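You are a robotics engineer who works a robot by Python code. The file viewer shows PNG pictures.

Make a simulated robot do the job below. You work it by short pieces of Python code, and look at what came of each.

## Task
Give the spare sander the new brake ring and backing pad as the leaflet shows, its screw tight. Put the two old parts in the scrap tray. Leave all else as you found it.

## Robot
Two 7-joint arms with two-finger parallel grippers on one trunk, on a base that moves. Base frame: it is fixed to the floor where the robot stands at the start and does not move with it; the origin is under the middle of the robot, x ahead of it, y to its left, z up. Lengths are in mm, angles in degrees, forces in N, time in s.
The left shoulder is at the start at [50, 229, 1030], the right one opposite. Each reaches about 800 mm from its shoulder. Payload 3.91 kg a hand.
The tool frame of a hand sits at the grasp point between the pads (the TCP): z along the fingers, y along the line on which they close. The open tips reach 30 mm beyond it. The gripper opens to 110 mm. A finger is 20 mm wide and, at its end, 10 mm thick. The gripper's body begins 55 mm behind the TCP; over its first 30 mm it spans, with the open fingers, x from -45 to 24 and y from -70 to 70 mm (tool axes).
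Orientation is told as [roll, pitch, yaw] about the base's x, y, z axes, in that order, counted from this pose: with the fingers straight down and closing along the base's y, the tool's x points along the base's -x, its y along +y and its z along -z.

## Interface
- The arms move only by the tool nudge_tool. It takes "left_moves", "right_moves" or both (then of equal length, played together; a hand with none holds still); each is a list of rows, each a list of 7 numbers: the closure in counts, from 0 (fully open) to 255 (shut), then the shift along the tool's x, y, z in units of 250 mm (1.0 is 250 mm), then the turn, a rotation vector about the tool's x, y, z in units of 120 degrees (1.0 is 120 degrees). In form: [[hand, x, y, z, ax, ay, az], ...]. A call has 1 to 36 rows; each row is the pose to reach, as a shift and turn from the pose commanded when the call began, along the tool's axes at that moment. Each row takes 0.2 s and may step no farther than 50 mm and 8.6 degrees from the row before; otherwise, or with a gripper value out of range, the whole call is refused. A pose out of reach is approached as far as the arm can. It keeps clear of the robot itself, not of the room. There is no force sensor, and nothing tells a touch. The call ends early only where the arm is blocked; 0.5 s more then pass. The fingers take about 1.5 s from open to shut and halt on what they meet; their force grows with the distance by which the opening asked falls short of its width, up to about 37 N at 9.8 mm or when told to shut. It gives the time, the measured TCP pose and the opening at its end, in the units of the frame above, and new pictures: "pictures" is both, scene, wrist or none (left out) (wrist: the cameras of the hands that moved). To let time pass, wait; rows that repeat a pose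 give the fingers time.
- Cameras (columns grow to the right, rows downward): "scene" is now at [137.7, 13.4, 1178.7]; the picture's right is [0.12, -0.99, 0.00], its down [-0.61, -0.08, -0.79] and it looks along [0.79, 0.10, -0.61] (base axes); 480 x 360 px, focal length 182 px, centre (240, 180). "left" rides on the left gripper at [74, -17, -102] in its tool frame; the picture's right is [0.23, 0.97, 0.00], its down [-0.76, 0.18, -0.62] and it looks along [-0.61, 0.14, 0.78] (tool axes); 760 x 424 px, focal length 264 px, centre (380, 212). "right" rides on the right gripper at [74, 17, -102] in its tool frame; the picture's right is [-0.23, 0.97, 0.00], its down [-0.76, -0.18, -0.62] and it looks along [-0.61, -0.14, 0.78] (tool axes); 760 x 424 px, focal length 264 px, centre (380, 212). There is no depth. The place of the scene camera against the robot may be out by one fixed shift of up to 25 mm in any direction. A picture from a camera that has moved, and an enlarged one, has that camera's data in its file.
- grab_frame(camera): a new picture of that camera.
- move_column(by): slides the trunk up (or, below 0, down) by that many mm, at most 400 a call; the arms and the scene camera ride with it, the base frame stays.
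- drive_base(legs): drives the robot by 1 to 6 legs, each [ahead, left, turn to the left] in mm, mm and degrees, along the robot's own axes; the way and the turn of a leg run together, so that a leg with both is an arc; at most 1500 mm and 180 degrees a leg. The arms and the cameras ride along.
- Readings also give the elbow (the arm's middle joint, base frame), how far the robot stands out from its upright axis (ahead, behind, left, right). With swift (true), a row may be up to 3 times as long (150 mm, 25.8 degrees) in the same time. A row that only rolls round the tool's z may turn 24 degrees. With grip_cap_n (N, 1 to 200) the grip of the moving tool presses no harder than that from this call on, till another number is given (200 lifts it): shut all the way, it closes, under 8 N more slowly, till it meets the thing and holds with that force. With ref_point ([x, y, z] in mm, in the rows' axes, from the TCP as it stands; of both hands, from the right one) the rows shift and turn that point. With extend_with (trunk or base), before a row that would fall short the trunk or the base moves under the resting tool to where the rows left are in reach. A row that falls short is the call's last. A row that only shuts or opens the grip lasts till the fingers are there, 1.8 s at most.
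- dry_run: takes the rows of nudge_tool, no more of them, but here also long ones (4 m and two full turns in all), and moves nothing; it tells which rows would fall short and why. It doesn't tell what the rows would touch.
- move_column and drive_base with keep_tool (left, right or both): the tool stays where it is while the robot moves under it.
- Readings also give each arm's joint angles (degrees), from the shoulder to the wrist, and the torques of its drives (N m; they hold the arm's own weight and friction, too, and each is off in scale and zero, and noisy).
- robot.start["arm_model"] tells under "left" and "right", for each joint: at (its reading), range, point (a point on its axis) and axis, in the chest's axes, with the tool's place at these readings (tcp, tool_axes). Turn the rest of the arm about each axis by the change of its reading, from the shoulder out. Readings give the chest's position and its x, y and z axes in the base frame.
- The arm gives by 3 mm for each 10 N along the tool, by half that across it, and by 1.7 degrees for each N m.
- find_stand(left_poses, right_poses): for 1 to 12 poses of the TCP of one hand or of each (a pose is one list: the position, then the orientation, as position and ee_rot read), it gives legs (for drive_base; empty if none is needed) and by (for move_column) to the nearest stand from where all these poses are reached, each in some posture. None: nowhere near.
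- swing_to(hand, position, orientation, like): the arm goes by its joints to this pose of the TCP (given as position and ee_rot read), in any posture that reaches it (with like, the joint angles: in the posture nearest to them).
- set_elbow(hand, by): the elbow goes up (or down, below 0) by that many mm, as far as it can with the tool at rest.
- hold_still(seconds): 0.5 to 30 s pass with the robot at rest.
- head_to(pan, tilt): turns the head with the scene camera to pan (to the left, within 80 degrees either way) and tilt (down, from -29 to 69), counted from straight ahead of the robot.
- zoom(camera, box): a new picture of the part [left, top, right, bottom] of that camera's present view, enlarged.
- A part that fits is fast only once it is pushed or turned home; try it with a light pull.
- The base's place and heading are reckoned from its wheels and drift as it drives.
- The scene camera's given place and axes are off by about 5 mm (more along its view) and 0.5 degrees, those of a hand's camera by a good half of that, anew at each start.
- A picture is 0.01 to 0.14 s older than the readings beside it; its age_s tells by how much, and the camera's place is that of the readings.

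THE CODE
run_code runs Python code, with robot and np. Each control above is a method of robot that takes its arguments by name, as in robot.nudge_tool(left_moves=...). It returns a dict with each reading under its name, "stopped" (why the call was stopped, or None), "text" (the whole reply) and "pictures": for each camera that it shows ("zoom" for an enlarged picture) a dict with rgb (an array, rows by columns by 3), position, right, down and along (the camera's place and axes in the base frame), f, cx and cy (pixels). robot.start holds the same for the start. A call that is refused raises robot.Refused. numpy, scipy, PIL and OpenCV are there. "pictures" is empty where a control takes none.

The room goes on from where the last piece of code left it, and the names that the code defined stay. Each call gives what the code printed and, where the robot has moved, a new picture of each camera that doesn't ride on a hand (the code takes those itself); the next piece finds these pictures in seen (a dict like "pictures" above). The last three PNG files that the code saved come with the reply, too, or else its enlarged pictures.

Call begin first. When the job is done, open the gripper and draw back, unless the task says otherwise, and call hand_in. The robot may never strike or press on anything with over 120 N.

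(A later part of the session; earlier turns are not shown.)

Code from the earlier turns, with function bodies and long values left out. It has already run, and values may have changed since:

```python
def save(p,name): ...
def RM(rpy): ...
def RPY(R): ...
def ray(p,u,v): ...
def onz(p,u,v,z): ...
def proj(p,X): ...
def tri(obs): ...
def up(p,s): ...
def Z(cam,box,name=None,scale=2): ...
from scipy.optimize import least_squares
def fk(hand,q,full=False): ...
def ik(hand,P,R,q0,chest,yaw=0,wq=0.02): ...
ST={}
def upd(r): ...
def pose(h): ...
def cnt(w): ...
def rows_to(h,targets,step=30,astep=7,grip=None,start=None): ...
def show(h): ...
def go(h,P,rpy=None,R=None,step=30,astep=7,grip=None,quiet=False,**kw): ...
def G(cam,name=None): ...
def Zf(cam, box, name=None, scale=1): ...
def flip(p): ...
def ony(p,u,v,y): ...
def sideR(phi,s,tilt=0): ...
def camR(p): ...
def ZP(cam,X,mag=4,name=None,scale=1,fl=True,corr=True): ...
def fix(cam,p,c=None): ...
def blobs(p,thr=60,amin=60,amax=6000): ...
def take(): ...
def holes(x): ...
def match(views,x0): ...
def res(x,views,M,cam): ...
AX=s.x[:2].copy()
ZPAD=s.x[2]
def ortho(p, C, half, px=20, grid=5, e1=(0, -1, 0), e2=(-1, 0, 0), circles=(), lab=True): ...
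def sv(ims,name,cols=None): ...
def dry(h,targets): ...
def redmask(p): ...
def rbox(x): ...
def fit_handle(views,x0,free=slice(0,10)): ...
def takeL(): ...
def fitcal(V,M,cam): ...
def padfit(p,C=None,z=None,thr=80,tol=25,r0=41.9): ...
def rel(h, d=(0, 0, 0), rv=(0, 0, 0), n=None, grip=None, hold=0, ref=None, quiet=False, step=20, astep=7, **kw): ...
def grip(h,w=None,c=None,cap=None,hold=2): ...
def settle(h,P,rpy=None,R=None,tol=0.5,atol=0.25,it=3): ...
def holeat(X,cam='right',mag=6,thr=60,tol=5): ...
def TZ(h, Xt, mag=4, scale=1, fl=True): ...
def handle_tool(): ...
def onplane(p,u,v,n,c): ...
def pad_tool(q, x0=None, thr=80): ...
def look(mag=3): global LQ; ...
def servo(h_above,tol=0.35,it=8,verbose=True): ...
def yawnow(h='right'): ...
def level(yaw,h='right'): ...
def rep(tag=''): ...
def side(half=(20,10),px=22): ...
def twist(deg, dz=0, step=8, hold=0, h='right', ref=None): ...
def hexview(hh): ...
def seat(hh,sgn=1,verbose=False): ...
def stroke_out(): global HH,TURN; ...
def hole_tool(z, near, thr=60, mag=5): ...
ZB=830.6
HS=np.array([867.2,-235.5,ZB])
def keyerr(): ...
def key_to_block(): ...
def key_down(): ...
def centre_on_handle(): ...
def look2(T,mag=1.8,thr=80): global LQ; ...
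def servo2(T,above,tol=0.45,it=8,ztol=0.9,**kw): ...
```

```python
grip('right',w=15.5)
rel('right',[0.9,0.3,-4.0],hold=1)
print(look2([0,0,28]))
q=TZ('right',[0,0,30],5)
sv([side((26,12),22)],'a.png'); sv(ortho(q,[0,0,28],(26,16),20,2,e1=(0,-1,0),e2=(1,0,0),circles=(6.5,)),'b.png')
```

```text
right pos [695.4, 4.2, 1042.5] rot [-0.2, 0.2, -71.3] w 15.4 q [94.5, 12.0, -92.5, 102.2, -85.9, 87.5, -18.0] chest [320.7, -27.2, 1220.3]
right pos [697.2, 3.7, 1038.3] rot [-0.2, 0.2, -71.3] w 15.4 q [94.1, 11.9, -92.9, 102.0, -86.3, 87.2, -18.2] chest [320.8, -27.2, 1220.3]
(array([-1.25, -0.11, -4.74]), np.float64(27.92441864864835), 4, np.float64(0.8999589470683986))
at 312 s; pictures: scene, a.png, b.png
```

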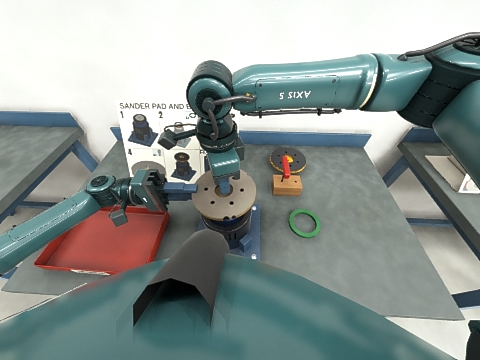

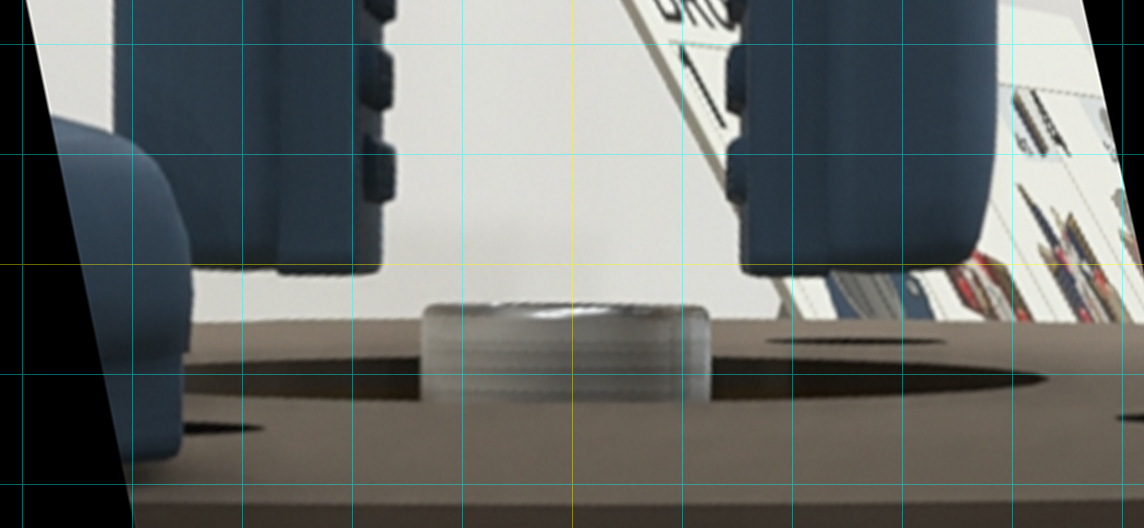

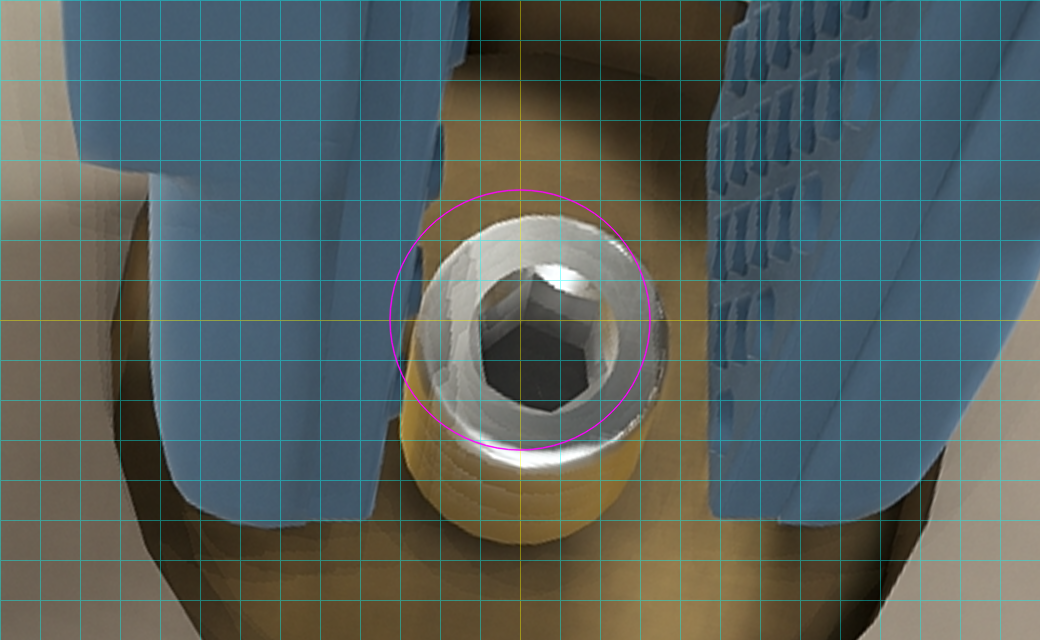

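```python
FT=np.array([0.1,-1.05,28.])
for i in range(3):
    rel('right',[0,0,-2.4],quiet=True,hold=1); print(look2(FT),ST['right_joint torques'])
a=side((26,12),14)
grip('right',c=255,cap=20,hold=4)
b=side((26,12),14)
rel('right',[0,0,4],step=2,hold=1); print(look2(FT),ST['right_joint torques'])
c=side((26,12),14)
sv([a,b,c,TZ('right',[0,0,30],5)],'a.png',2)
```

```text
(array([-0.28, -0.09, -2.98]), np.float64(27.876913501637915), 4, np.float64(1.154171190664556)) [12.85, -0.33, 5.37, -0.42, -0.16, -0.18, -0.01]
(array([ 0.04, -0.9 ,  0.88]), np.float64(28.02983184257536), 3, np.float64(0.6107123427377701)) [12.76, -0.53, 5.31, -0.63, -0.17, -0.12, 0.02]
(array([-0.06, -0.19,  2.59]), np.float64(27.91682034454287), 4, np.float64(1.0544536861406186)) [12.83, 0.14, 5.44, -0.41, -0.16, -0.16, -0.03]
right pos [697.8, 4.0, 1031.4] rot [-0.2, 0.2, -71.3] w 11.9 q [93.4, 11.9, -93.5, 101.9, -87.1, 86.5, -18.2] chest [320.7, -27.2, 1220.3]
right pos [697.7, 2.9, 1036.0] rot [-0.2, 0.2, -71.3] w 11.9 q [93.8, 11.9, -93.1, 101.9, -86.7, 86.9, -18.2] chest [320.7, -27.2, 1220.3]
(array([-0.34,  0.2 , -1.25]), np.float64(28.057968701930232), 3, np.float64(0.62347157510942)) [13.46, 0.11, 5.46, -0.23, -0.13, -0.07, 0.02]
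at 316 s; pictures: scene, a.png
```

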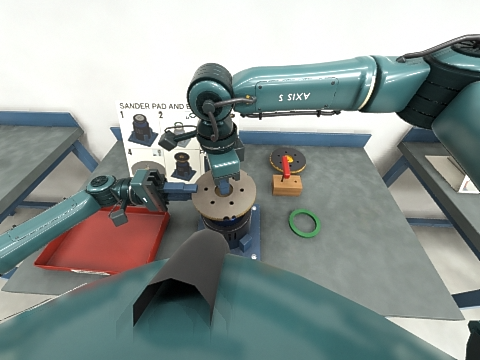

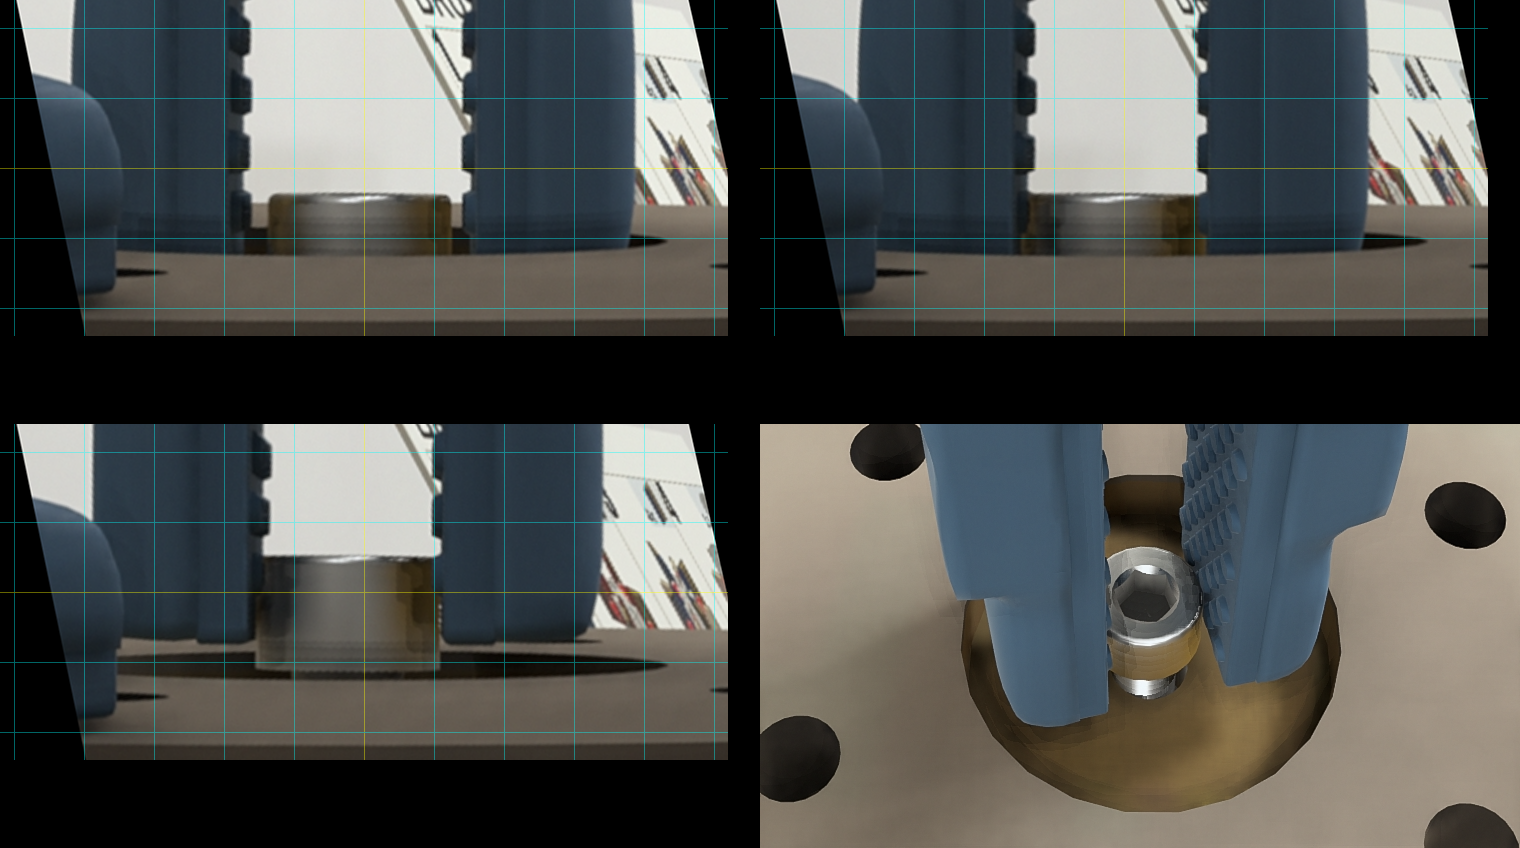

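```python
def side2(zc=1020,half=(22,22),px=16,mag=5):
    a=ZP('left',[*AX,zc],mag,None,1); d=np.r_[AX,0]-np.r_[a['position'][:2],0]; d/=np.linalg.norm(d); e1=np.cross(d,[0,0,1])
    return ortho(a,[698,2.8,zc],half,px,5,e1=e1,e2=(0,0,-1))
rel('right',[0,0,12],step=2,quiet=True); rel('right',[0,0,14],step=3,hold=1)
a=side2(); print(look2(FT))
q=TZ('right',[0,0,38],6)
sv([a],'a.png'); sv(up(q,2),'b.png')
```

```text
right pos [698.3, 4.4, 1060.4] rot [-0.2, 0.2, -71.3] w 11.9 q [96.0, 12.0, -90.8, 101.4, -83.9, 89.2, -18.6] chest [320.7, -27.2, 1220.3]
(array([ -0.77,  -0.13, -26.64]), np.float64(28.032467142288503), 3, np.float64(0.510569036334573))
at 319 s; pictures: scene, a.png, b.png
```

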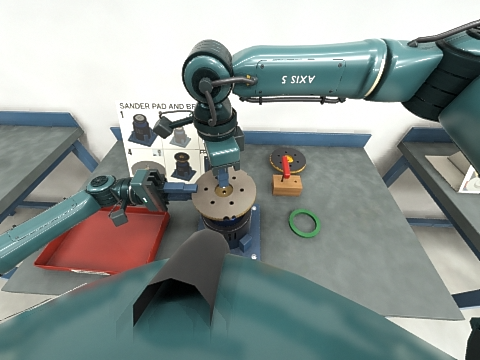

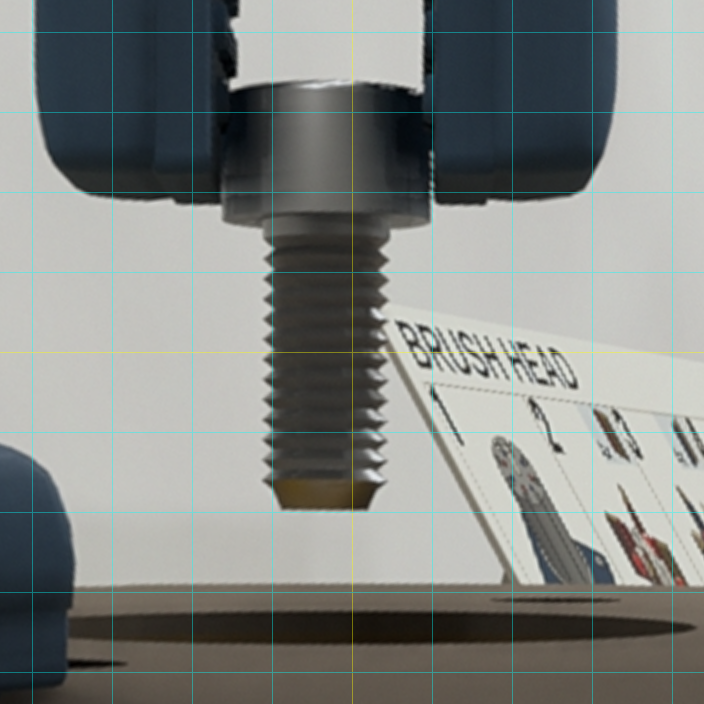

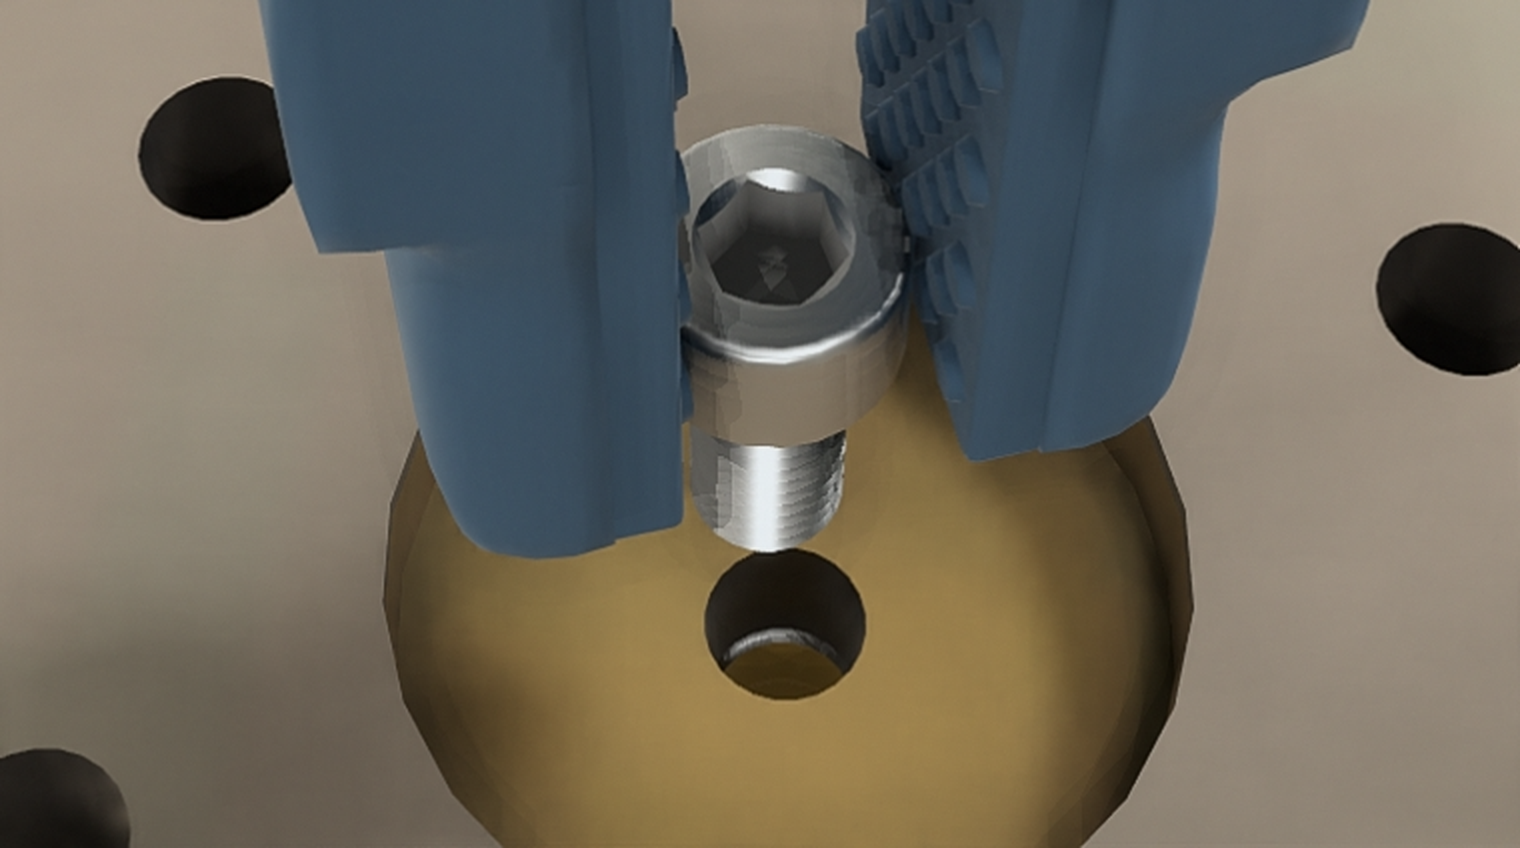

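```python
Q=up(q,2); e=onplane(Q,768,551,[0,0,1],45.9); print('edge',e,'centre',e-3.9*np.array([.975,.22,0])); print('head',onplane(Q,773,238,[0,0,1],21.6))
twist(-90,ref=FT); level(-161); a=side2()
sv([a],'a.png'); print(look2(FT))
rel('right',[0,0,30],quiet=True)
dry('right',[([867,-235.5,1090],RM([0,0,-180])),([867,-235.5,1000],RM([0,0,-272])),([867,-235.5,863],None)])
```

```text
edge [ 3.61  0.11 45.9 ] centre [-0.2  -0.74 45.9 ]
head [ 0.03 -0.85 21.6 ]
(array([  0.49,   0.78, -26.87]), np.float64(27.594312198414478), 4, np.float64(0.8847893048289848))
every row is in reach
at 323 s; pictures: scene, a.png
```

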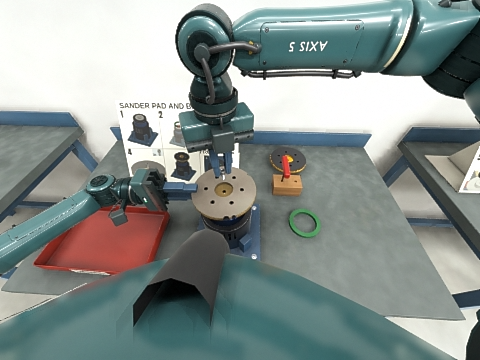

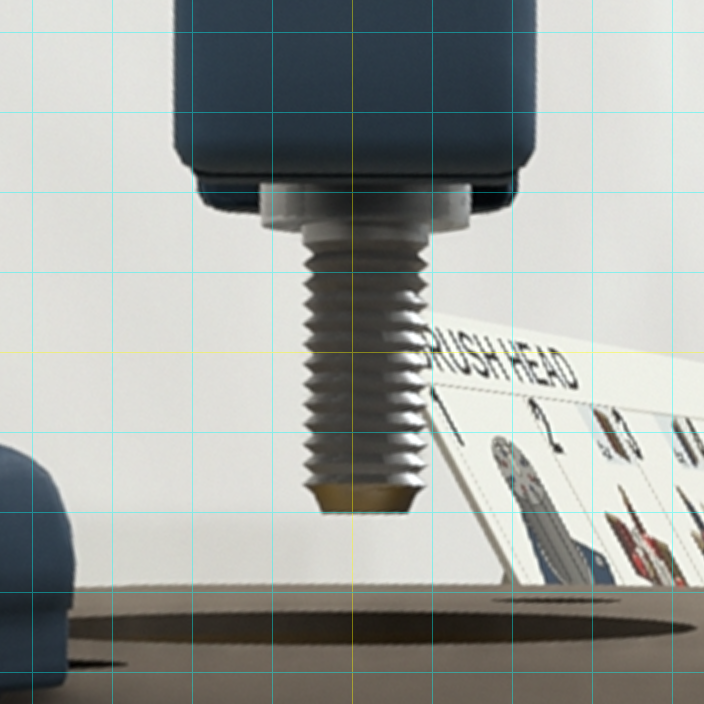

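```python
STIP=np.array([-0.3,-0.85,47.6])
go('right',[867,-235.5,1090],[0,0,-180],quiet=True)
go('right',[867,-235.5,1000],[0,0,-272],quiet=True)
go('right',[866.5,-235.5,900],[0,0,-272],step=15,quiet=True); level(-272); show('right')
X,q=hole_tool(ZB,HS); print(pose('right')[1]@(X-STIP))
sv([q,flip(G('right'))],'a.png',1)
```

```text
right pos [865.7, -236.8, 899.7] rot [-0.1, 0.1, 87.9] w 11.9 q [84.6, 34.1, -105.7, 74.8, -89.5, 70.8, 134.0] chest [319.3, -26.5, 1219.1]
[  2.3    1.89 -21.5 ]
at 331 s; pictures: scene, a.png
```

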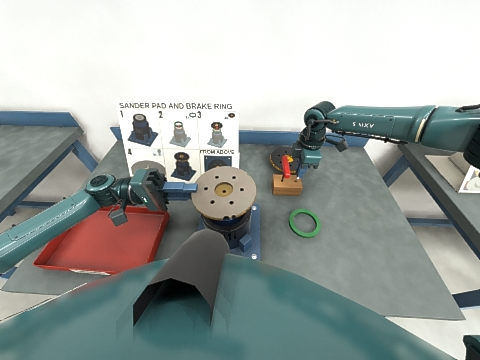

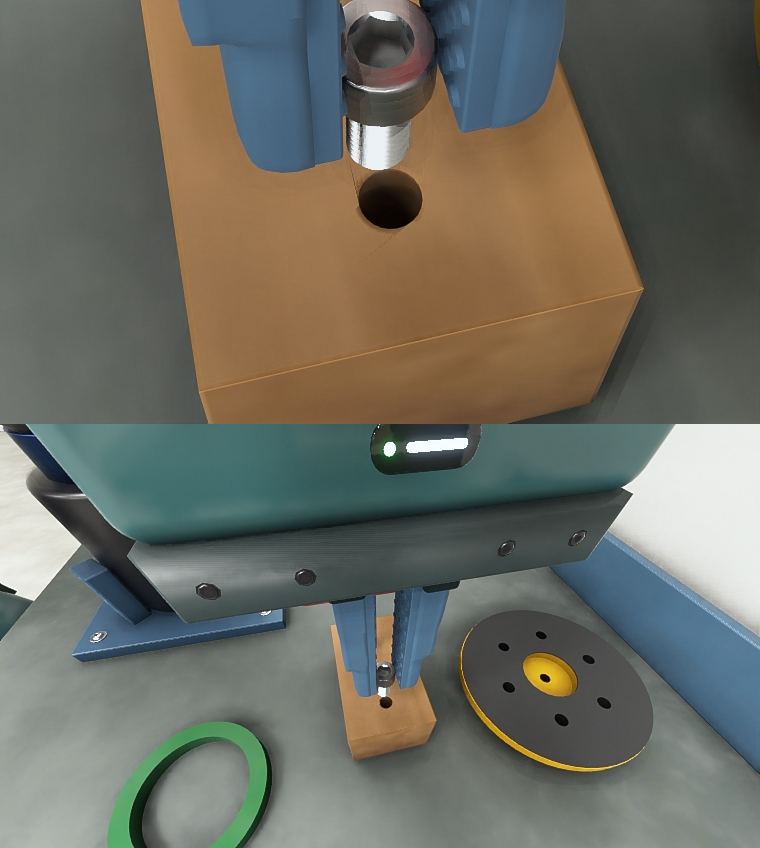

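```python
from scipy.ndimage import map_coordinates, gaussian_filter1d
def arcfit(q,C,r,n=None,angs=np.arange(-70,100,4),win=2.5,sign=1,chan=None,freer=False,it=3):
    # circle of radius r in the plane through C (normal n); edge gets brighter outward if sign=1; angles about picture frame's x,y
    C=np.array(C,float); n=np.array([0,0,1.]) if n is None else n/np.linalg.norm(n)*np.sign(n[2])
    ex=np.array([1.,0,0]);ex-=n*(ex@n);ex/=np.linalg.norm(ex);ey=np.cross(n,ex)
    a=np.asarray(q['rgb']).astype(float); g=a.mean(2) if chan is None else a@np.array(chan,float)
    D=np.cos(np.radians(angs))[:,None]*ex+np.sin(np.radians(angs))[:,None]*ey
    for k in range(it):
        rr=np.linspace(r-win,r+win,101); uv=proj(q,C+D[:,None]*rr[None,:,None])-.5
        I=map_coordinates(g,[uv[...,1],uv[...,0]],order=1,mode='nearest'); d=gaussian_filter1d(I,2,axis=1,order=1)*(sign if sign else 1)
        if not sign: d=np.abs(d)
        j=d.argmax(1); st=d.max(1); ok=(st>0.25*np.median(st))&(j>1)&(j<99)
        P=(np.c_[D@ex,D@ey]*rr[j][:,None])[ok]
        s=least_squares(lambda y:np.linalg.norm(P-y[:2],axis=1)-(y[2] if freer else r),[0,0,r],loss='cauchy',f_scale=0.15)
        C=C+s.x[0]*ex+s.x[1]*ey; r=s.x[2] if freer else r; win=max(win*0.6,0.8)
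    return C,r,np.mean(np.abs(s.fun)<0.3)
print(arcfit(q,X,4.5,angs=np.arange(-180,180,6),freer=True),X)
def herr(H,T,r=4.5,**kw):
    global LQ
    P,R=pose('right'); X=R.T@(H-P); LQ=TZ('right',X,5); C,r_,f=arcfit(LQ,X,r,R.T@[0,0,1.],**kw); return R@(C-T),f
def servo3(H,T,above,tol=0.4,it=8,**kw):
    for i in range(it):
        w,f=herr(H,T,**kw); print(' err',w,round(f,2)); dz=w[2]+above
        if np.linalg.norm(w[:2])<tol and abs(dz)<1.2: break
        rel('right',[*(w[:2]*0.75),dz*0.85 if abs(dz)>0.8 else 0],quiet=True,hold=1,step=5)
    return w
servo3(HS,STIP,12); servo3(HS,STIP,3.5,angs=np.arange(-55,85,3))
sv(up(LQ,2),'a.png')
```

```text
(array([-2.77, -3.23, 69.1 ]), np.float64(4.489098900387625), np.float64(0.9333333333333333)) [-2.31 -3.04 69.1 ]
 err [  2.53   2.34 -21.5 ] 1.0
 err [  0.88  -0.26 -14.6 ] 1.0
 err [ -0.52  -0.83 -10.6 ] 1.0
 err [  0.68  -0.8  -12.2 ] 1.0
 err [ -0.34   0.71 -13.  ] 1.0
 err [ -0.21   0.52 -12.9 ] 1.0
 err [ -0.42   0.06 -10.9 ] 1.0
 err [ -0.35   0.   -10.8 ] 1.0
 err [ -0.35   0.   -10.8 ] 1.0
 err [ 0.72 -0.37 -5.4 ] 1.0
 err [ 0.56  0.02 -3.2 ] 1.0
 err [-0.44  0.45 -3.6 ] 1.0
 err [-0.36  0.29 -3.6 ] 1.0
 err [-0.41  0.29 -3.7 ] 1.0
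 err [ 0.68 -0.44 -4.1 ] 1.0
 err [ 0.43  0.03 -3.3 ] 1.0
at 339 s; pictures: scene, a.png
```

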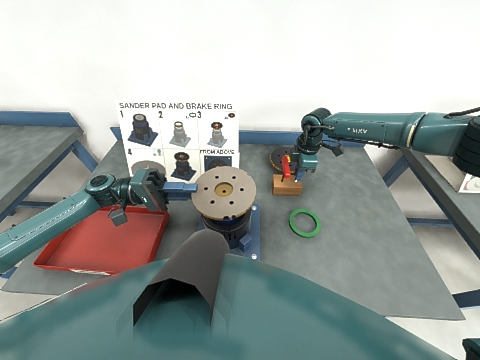

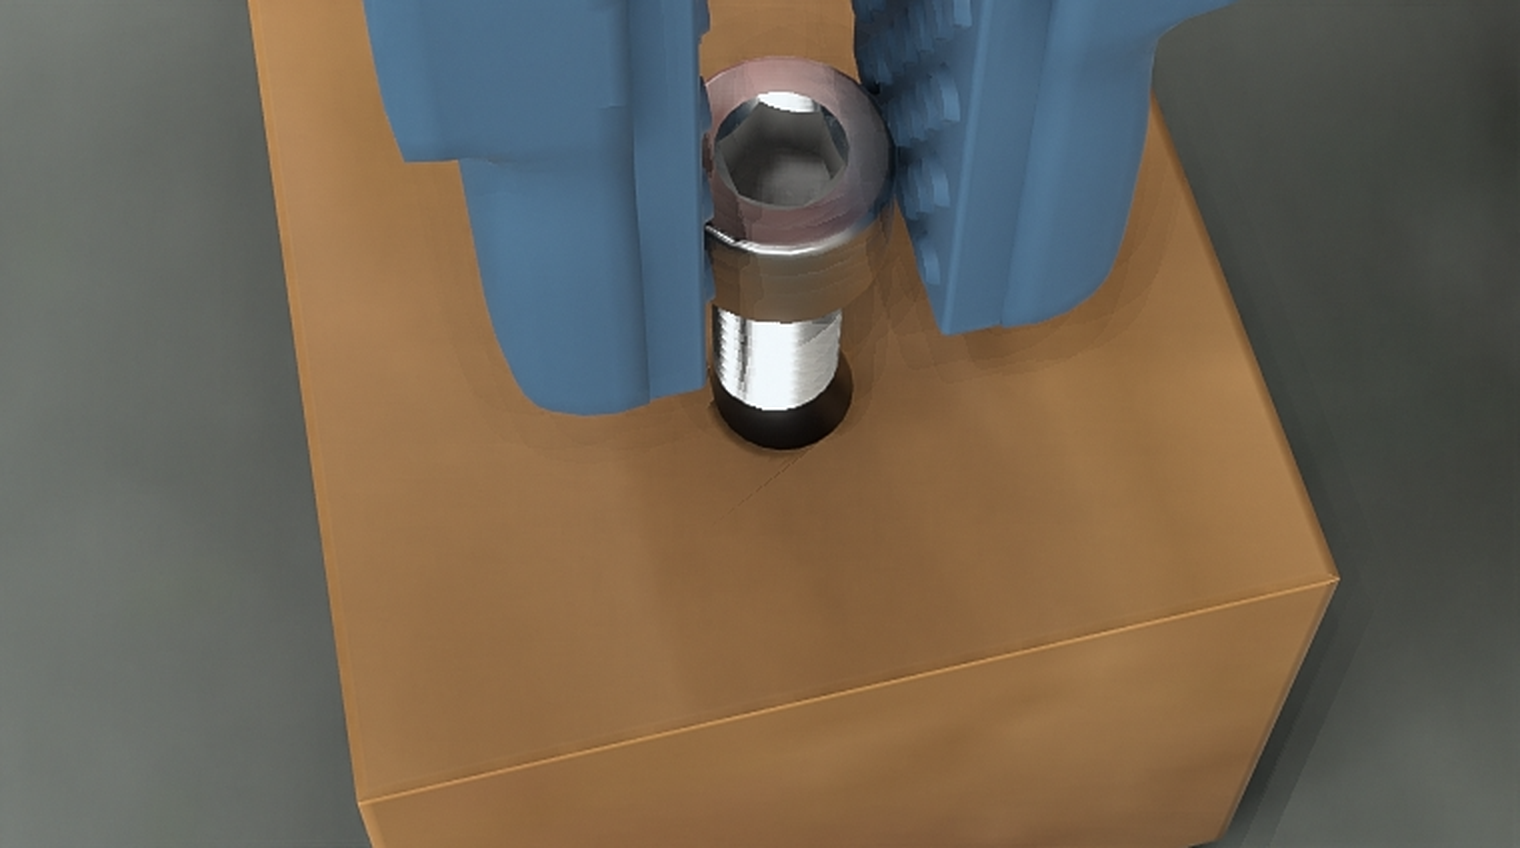

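```python
ims=[]
for st in (3,2.5,3,4):
    rel('right',[0,0,-st],quiet=True,hold=1,step=2); print(ST['right_position'],ST['right_ee_rot'],ST['right_joint torques'],ST['right_gripper_width']); ims.append(TZ('right',[0,0,35],6))
sv(ims,'a.png',2)
s=ZP('scene',[867,-200,880],6,'b.png',2,corr=False)
```

```text
[867.6, -234.4, 878.5] [-0.1, 0.1, 87.9] [14.91, -0.59, 4.69, -0.61, -0.18, -0.14, 0.02] 11.9
[868.8, -235.6, 877.2] [0.1, -0.4, 88.1] [14.92, -0.18, 5.04, -0.57, -0.07, -0.18, -0.04] 11.9
[869.1, -235.7, 874.6] [0.1, -0.4, 88.0] [15.47, -0.24, 4.62, -0.11, -0.15, -0.1, -0.03] 11.9
[869.0, -233.8, 868.9] [0.1, -0.4, 88.0] [14.97, -0.45, 4.59, -0.51, -0.14, -0.13, -0.03] 11.9
at 342 s; pictures: scene, a.png, b.png
```

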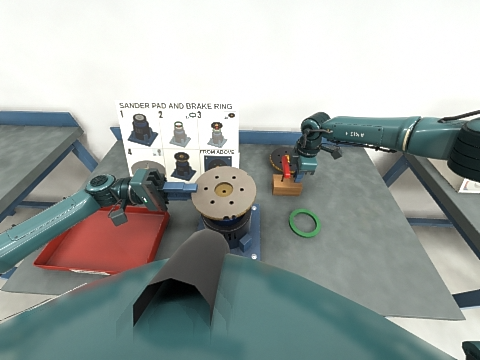

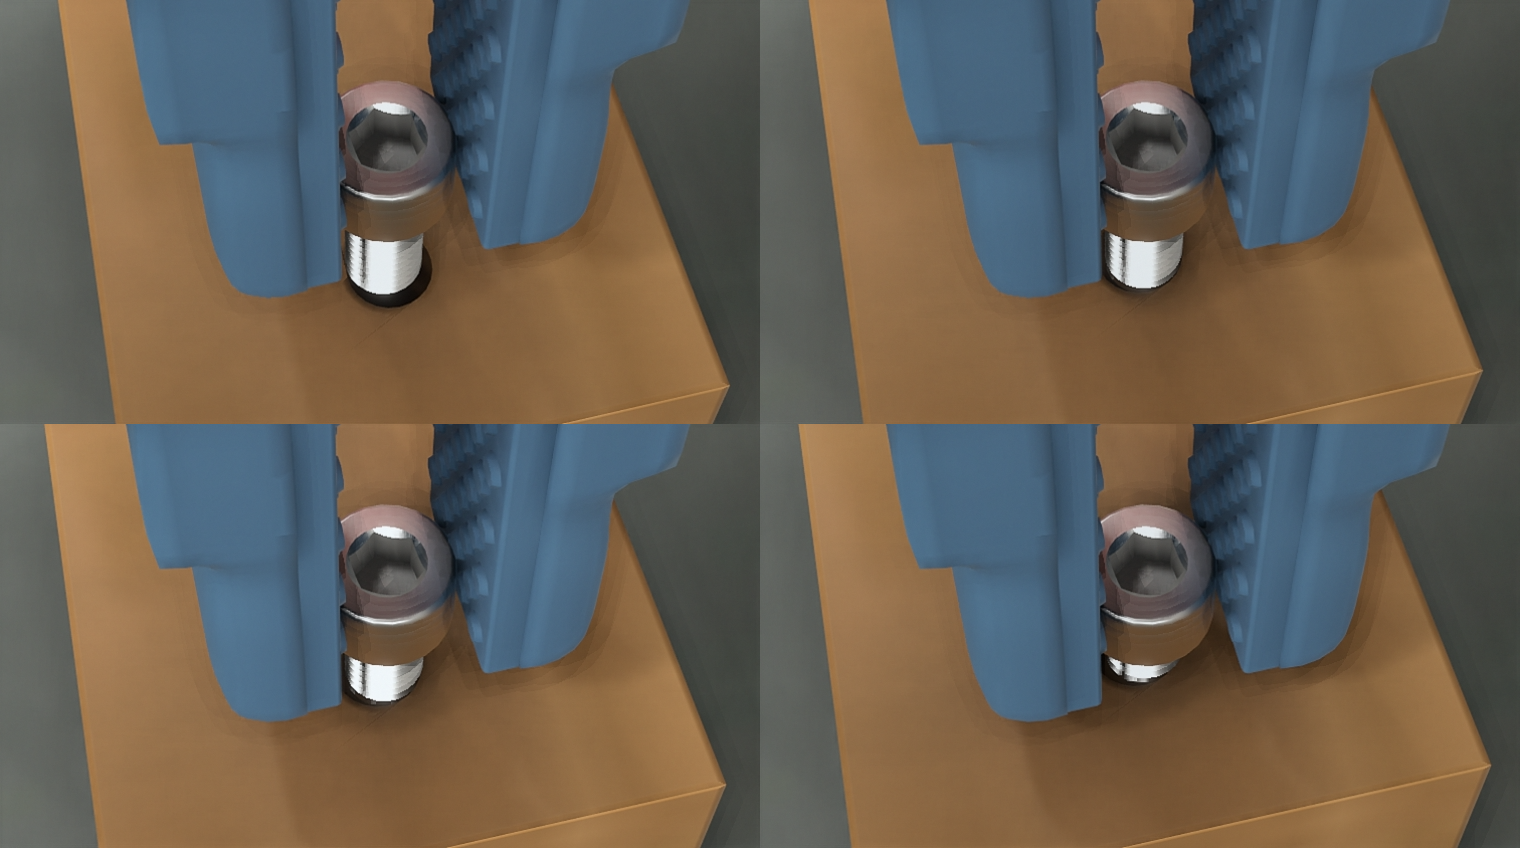

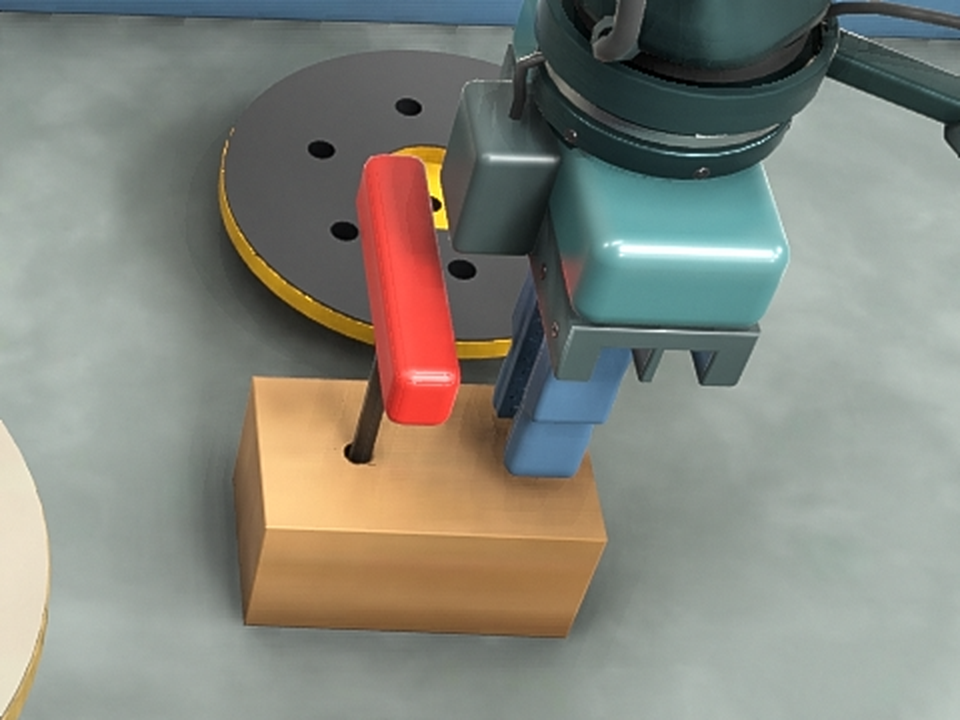

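```python
for st in (3,3):
    rel('right',[0,0,-st],quiet=True,hold=1,step=2); print(ST['right_position'],ST['right_ee_rot'],ST['right_joint torques'])
a=TZ('right',[0,0,35],6)
grip('right',w=22,cap=200)
b=TZ('right',[0,0,35],6)
rel('right',[0,0,25],step=6,quiet=True); c=TZ('right',[0,0,55],6)
rel('right',[0,-10,100],step=25)
sv([a,b,c],'a.png',2)
```

```text
[867.9, -235.7, 866.8] [0.1, -0.4, 88.0] [14.95, -0.54, 4.51, -0.54, -0.2, -0.14, 0.01]
[867.5, -234.6, 862.9] [0.1, -0.4, 88.0] [15.23, 0.39, 4.5, 0.08, -0.22, -0.15, 0.02]
right pos [867.5, -234.7, 862.8] rot [0.1, -0.4, 88.0] w 22.1 q [80.4, 31.8, -105.9, 70.1, -90.4, 67.3, 132.1] chest [319.3, -26.5, 1219.1]
right pos [867.8, -243.4, 988.7] rot [0.0, -0.4, 88.0] w 22.1 q [92.4, 37.7, -101.5, 79.0, -85.8, 80.3, 133.5] chest [319.2, -26.5, 1219.1]
at 347 s; pictures: scene, a.png
```

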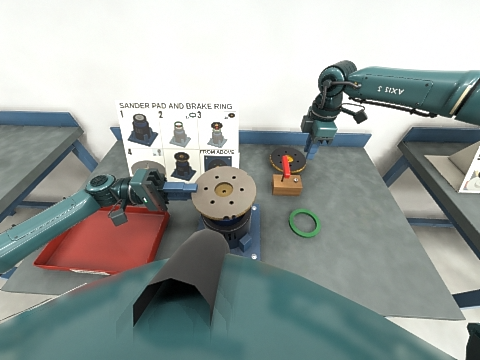

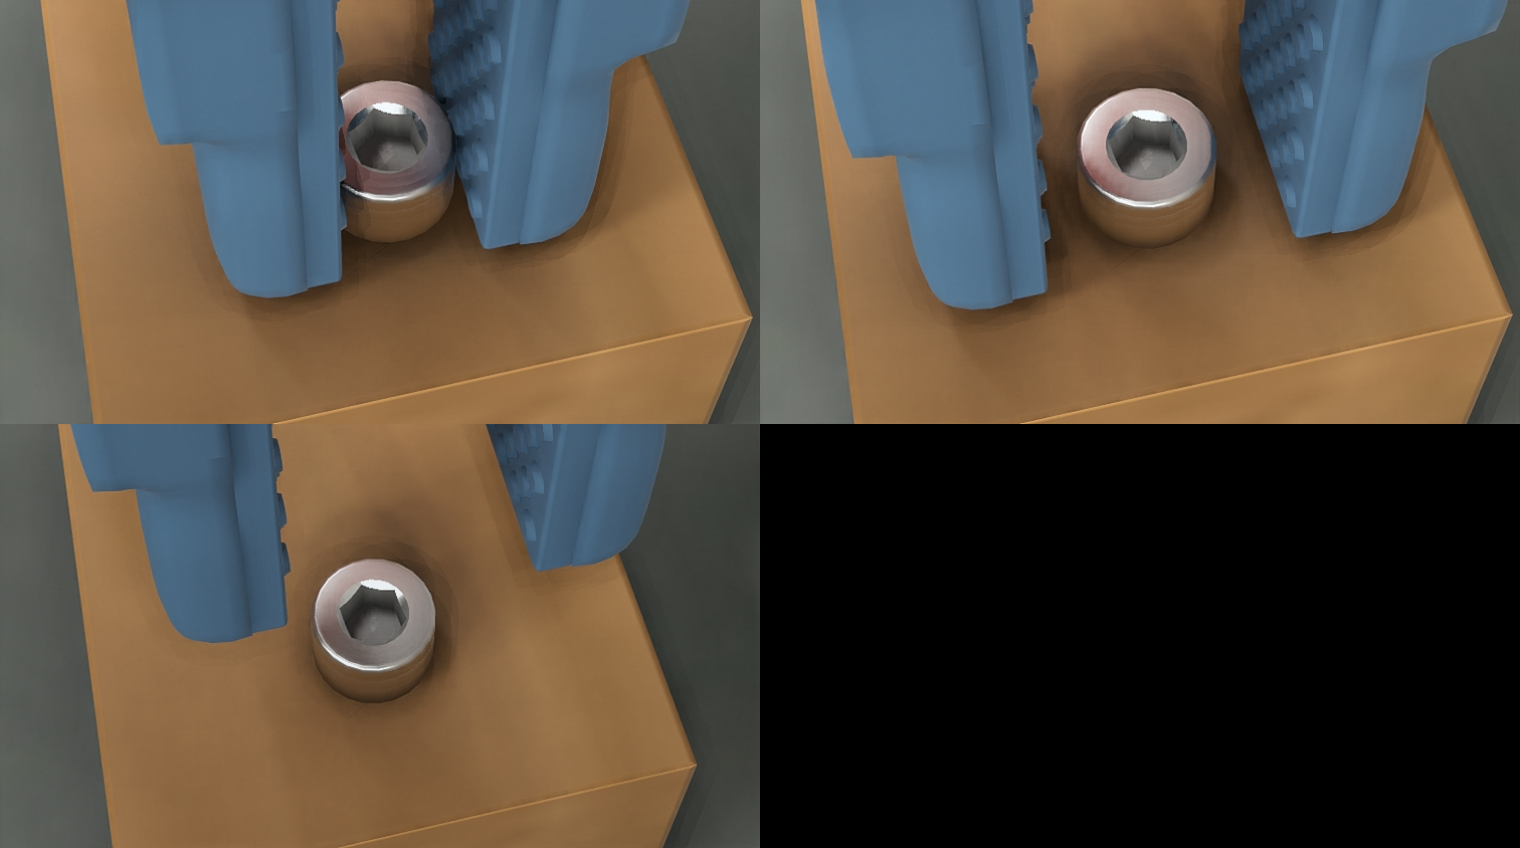

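```python
SCREWPICK=np.array([867.5,-234.7,861.8])
grip('left',w=45,cap=200)
rel('left',[0,45,0],step=10,quiet=True)
go('left',[697,170,1060],[-70,0,0],quiet=True)
dry('left',[([680,300,1060],RM([0,0,-20])),([660,360,980],RM([0,0,-20]))])
go('left',[680,300,1060],[0,0,-20],quiet=True); go('left',[660,360,1000],[0,0,-20],grip=cnt(110))
T0=flip(fix('left',G('left'))); sv(up(T0,2),'a.png')
```

```text
left pos [697.1, 94.3, 992.4] rot [-89.9, 0.1, -0.4] w 44.8 q [18.5, 51.9, -40.0, 103.7, 144.6, -56.1, -6.3] chest [319.3, -26.5, 1219.1]
every row is in reach
left pos [659.9, 358.7, 999.6] rot [0.3, 0.1, -20.1] w 109.7 q [41.7, 85.5, -46.0, 121.8, 84.7, -88.3, 14.2] chest [319.2, -26.6, 1219.4]
at 355 s; pictures: scene, a.png
```

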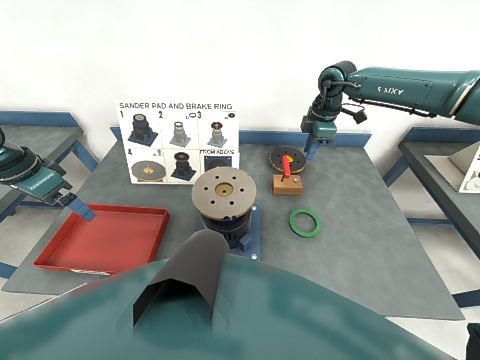

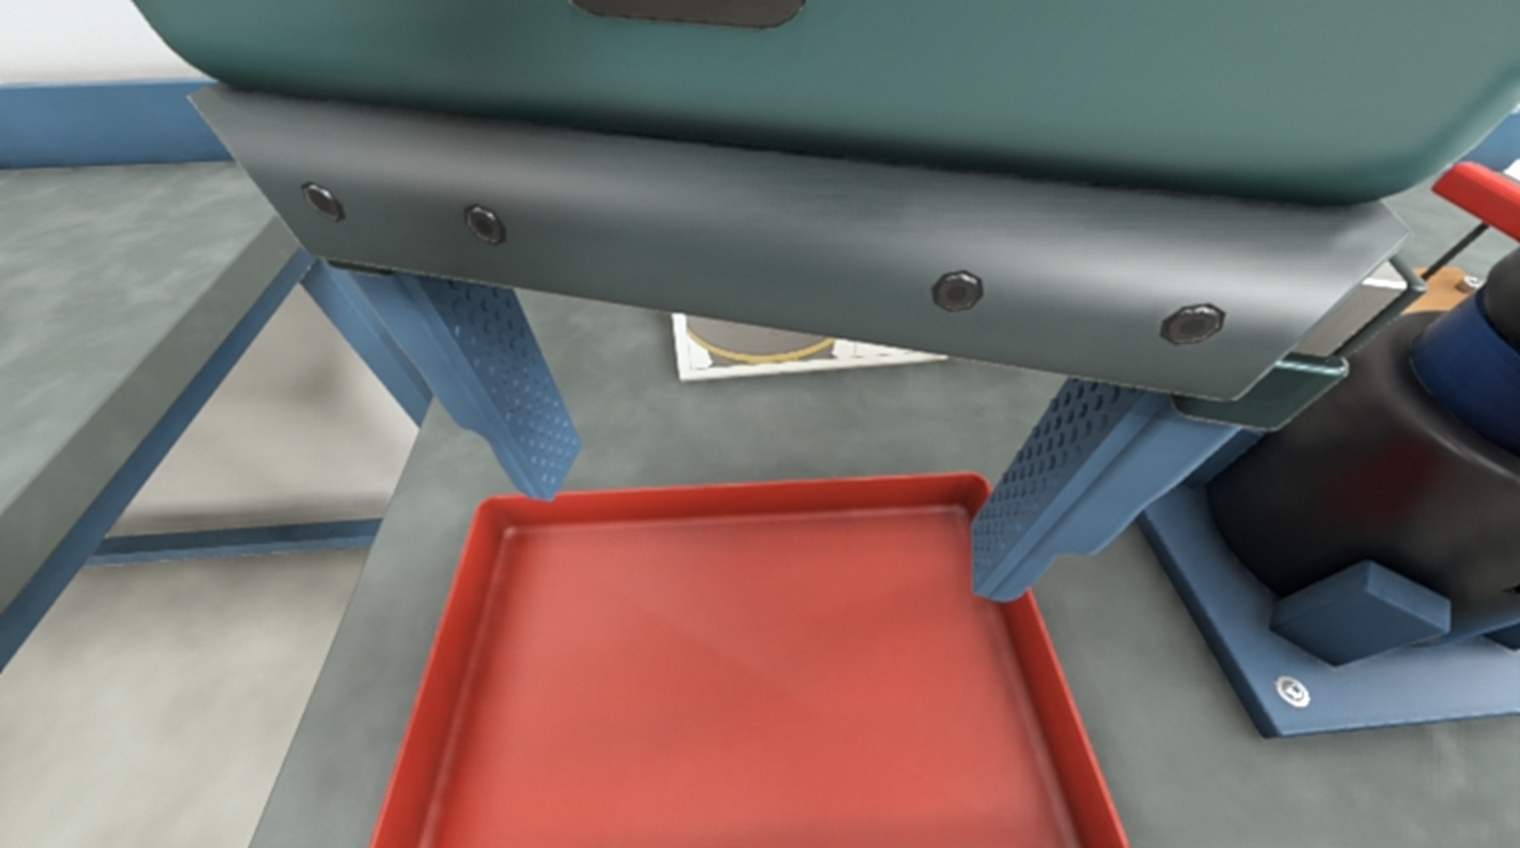

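```python
T2=up(T0,2)
for uv in [(510,530),(965,512),(430,840),(1075,840)]: print('floor',onz(T2,*uv,786))
for uv in [(482,497),(982,473)]: print('rim',onz(T2,*uv,818))
print('stand',onz(T2,1268,737,783))
go('left',[680,250,1070],[0,0,-20],quiet=True,grip=cnt(70))
go('left',[698,50,1060],[0,0,0],quiet=True); rel('left',[0,0,-20],step=7); settle('left',[698,50,1040],[0,0,0],tol=1.2,it=2)
q=ZP('left',[698,30,1003],1.7); print(padfit(q,z=1002.6))
sv(ortho(q,[698,30,1002.6],(80,60),7,10),'a.png'); sv(q,'b.png')
```

```text
floor [770.79 510.51 786.  ]
floor [745.07 213.28 786.  ]
floor [612.12 520.72 786.  ]
floor [575.17 224.89 786.  ]
rim [777.45 516.37 818.  ]
rim [754.23 208.53 818.  ]
stand [601.99 106.05 783.  ]
left pos [694.9, 50.2, 1038.9] rot [0.1, 0.1, -0.1] w 69.2 q [83.6, 29.9, -80.7, 115.1, 87.5, -97.9, 83.7] chest [320.0, -26.8, 1217.6]
left pos [698.1, 49.5, 1039.3] rot [-0.1, 0.2, 0.1] w 69.2 q [83.5, 29.8, -80.5, 114.6, 87.5, -97.8, 83.6] chest [320.0, -26.7, 1217.6]
[697.47   2.37  42.2   27.51   5.     0.13]
at 360 s; pictures: scene, a.png, b.png
```

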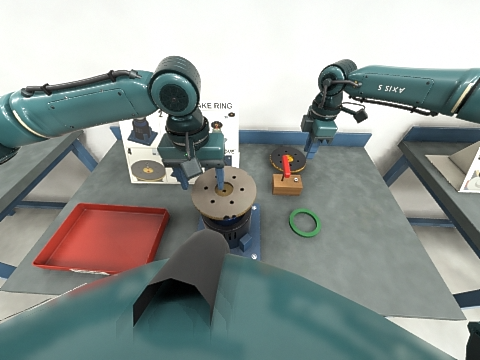

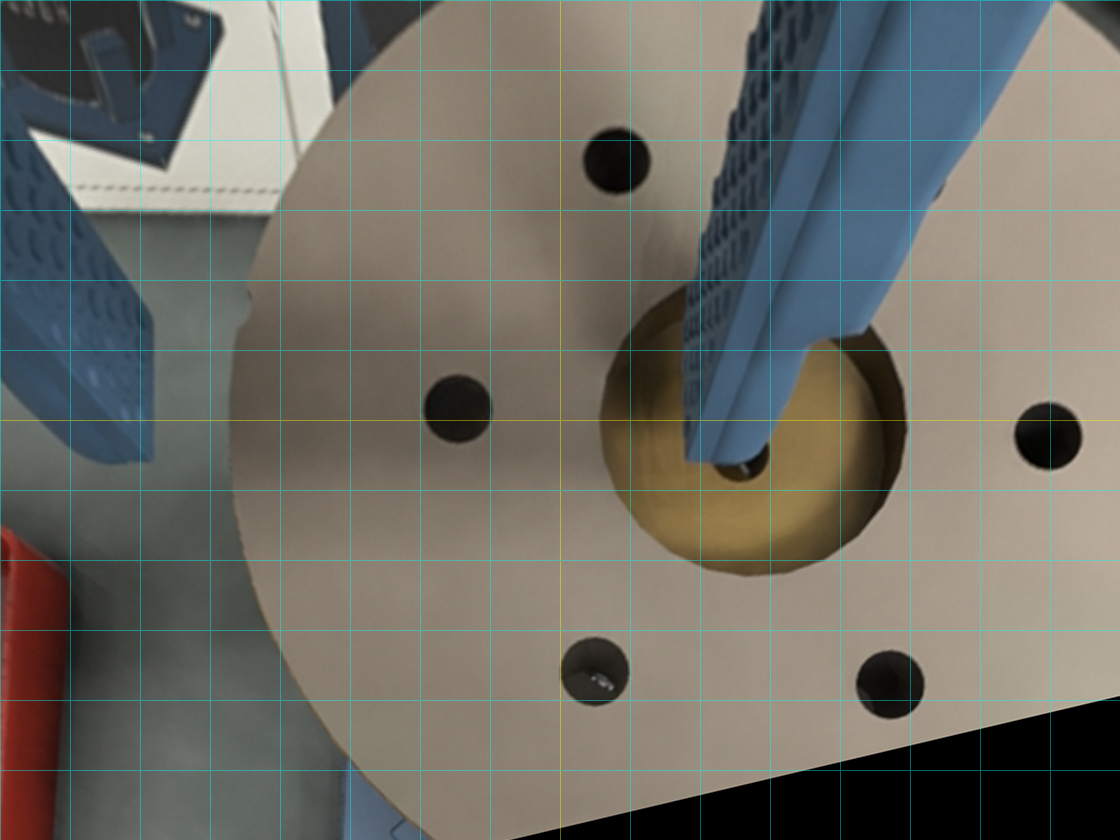

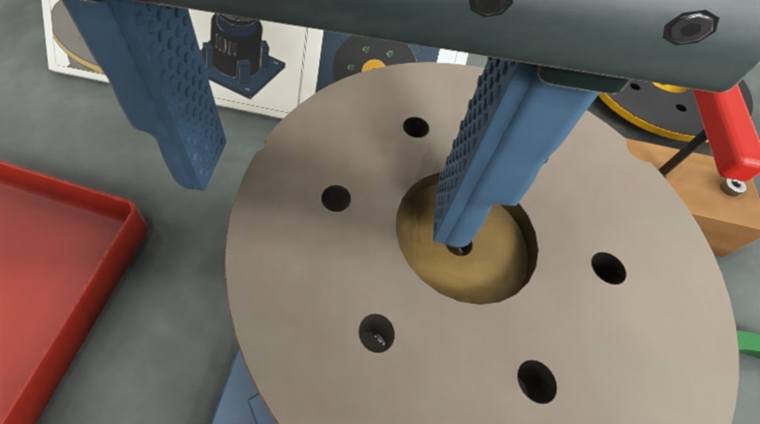

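```python
rel('left',[-0.5,0,-14],step=3.5,hold=1); print(ST['left_joint torques'])
a=ZP('left',[698,30,1003],1.7)
grip('left',c=255,hold=3); print(ST['left_joint torques'])
b=ZP('left',[698,30,1003],1.7)
for i in range(3):
    rel('left',[0,0,4],step=2,hold=1); print(ST['left_joint torques'])
c=ZP('left',[698,30,1003],1.7); d=ZP('scene',[700,15,1000],5,corr=False)
sv([a,b,c,d],'a.png',2)
```

```text
left pos [696.3, 48.2, 1026.0] rot [-0.1, 0.2, 0.1] w 69.2 q [82.2, 30.0, -81.5, 115.0, 85.8, -96.8, 83.7] chest [319.9, -26.8, 1217.6]
[13.0, 0.79, 5.41, 0.07, 0.07, -0.12, 0.06]
left pos [696.6, 48.7, 1026.2] rot [0.1, -0.1, 0.3] w 54.2 q [82.3, 29.9, -81.6, 114.8, 85.9, -97.1, 83.9] chest [319.9, -26.6, 1217.6]
[12.3, -1.6, 5.41, 0.11, 0.11, 0.38, 0.02]
left pos [696.1, 49.4, 1030.1] rot [0.2, 0.1, 0.4] w 54.2 q [82.6, 29.7, -81.4, 114.7, 86.2, -97.5, 84.0] chest [320.1, -26.6, 1217.5]
[13.79, -1.89, 6.41, -0.26, 0.12, 0.52, 0.0]
left pos [697.1, 49.5, 1034.7] rot [0.1, 0.0, 0.2] w 54.2 q [83.0, 29.8, -80.9, 114.8, 86.7, -97.6, 83.9] chest [320.0, -27.0, 1217.6]
[13.74, -0.68, 5.93, 0.07, 0.11, -0.09, 0.02]
left pos [696.4, 49.9, 1038.9] rot [0.2, 0.0, 0.3] w 54.2 q [83.3, 29.8, -80.5, 114.8, 87.3, -98.1, 83.9] chest [320.0, -26.8, 1217.6]
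[13.79, -0.9, 5.8, -0.22, 0.0, -0.08, 0.04]
at 366 s; pictures: scene, a.png
```

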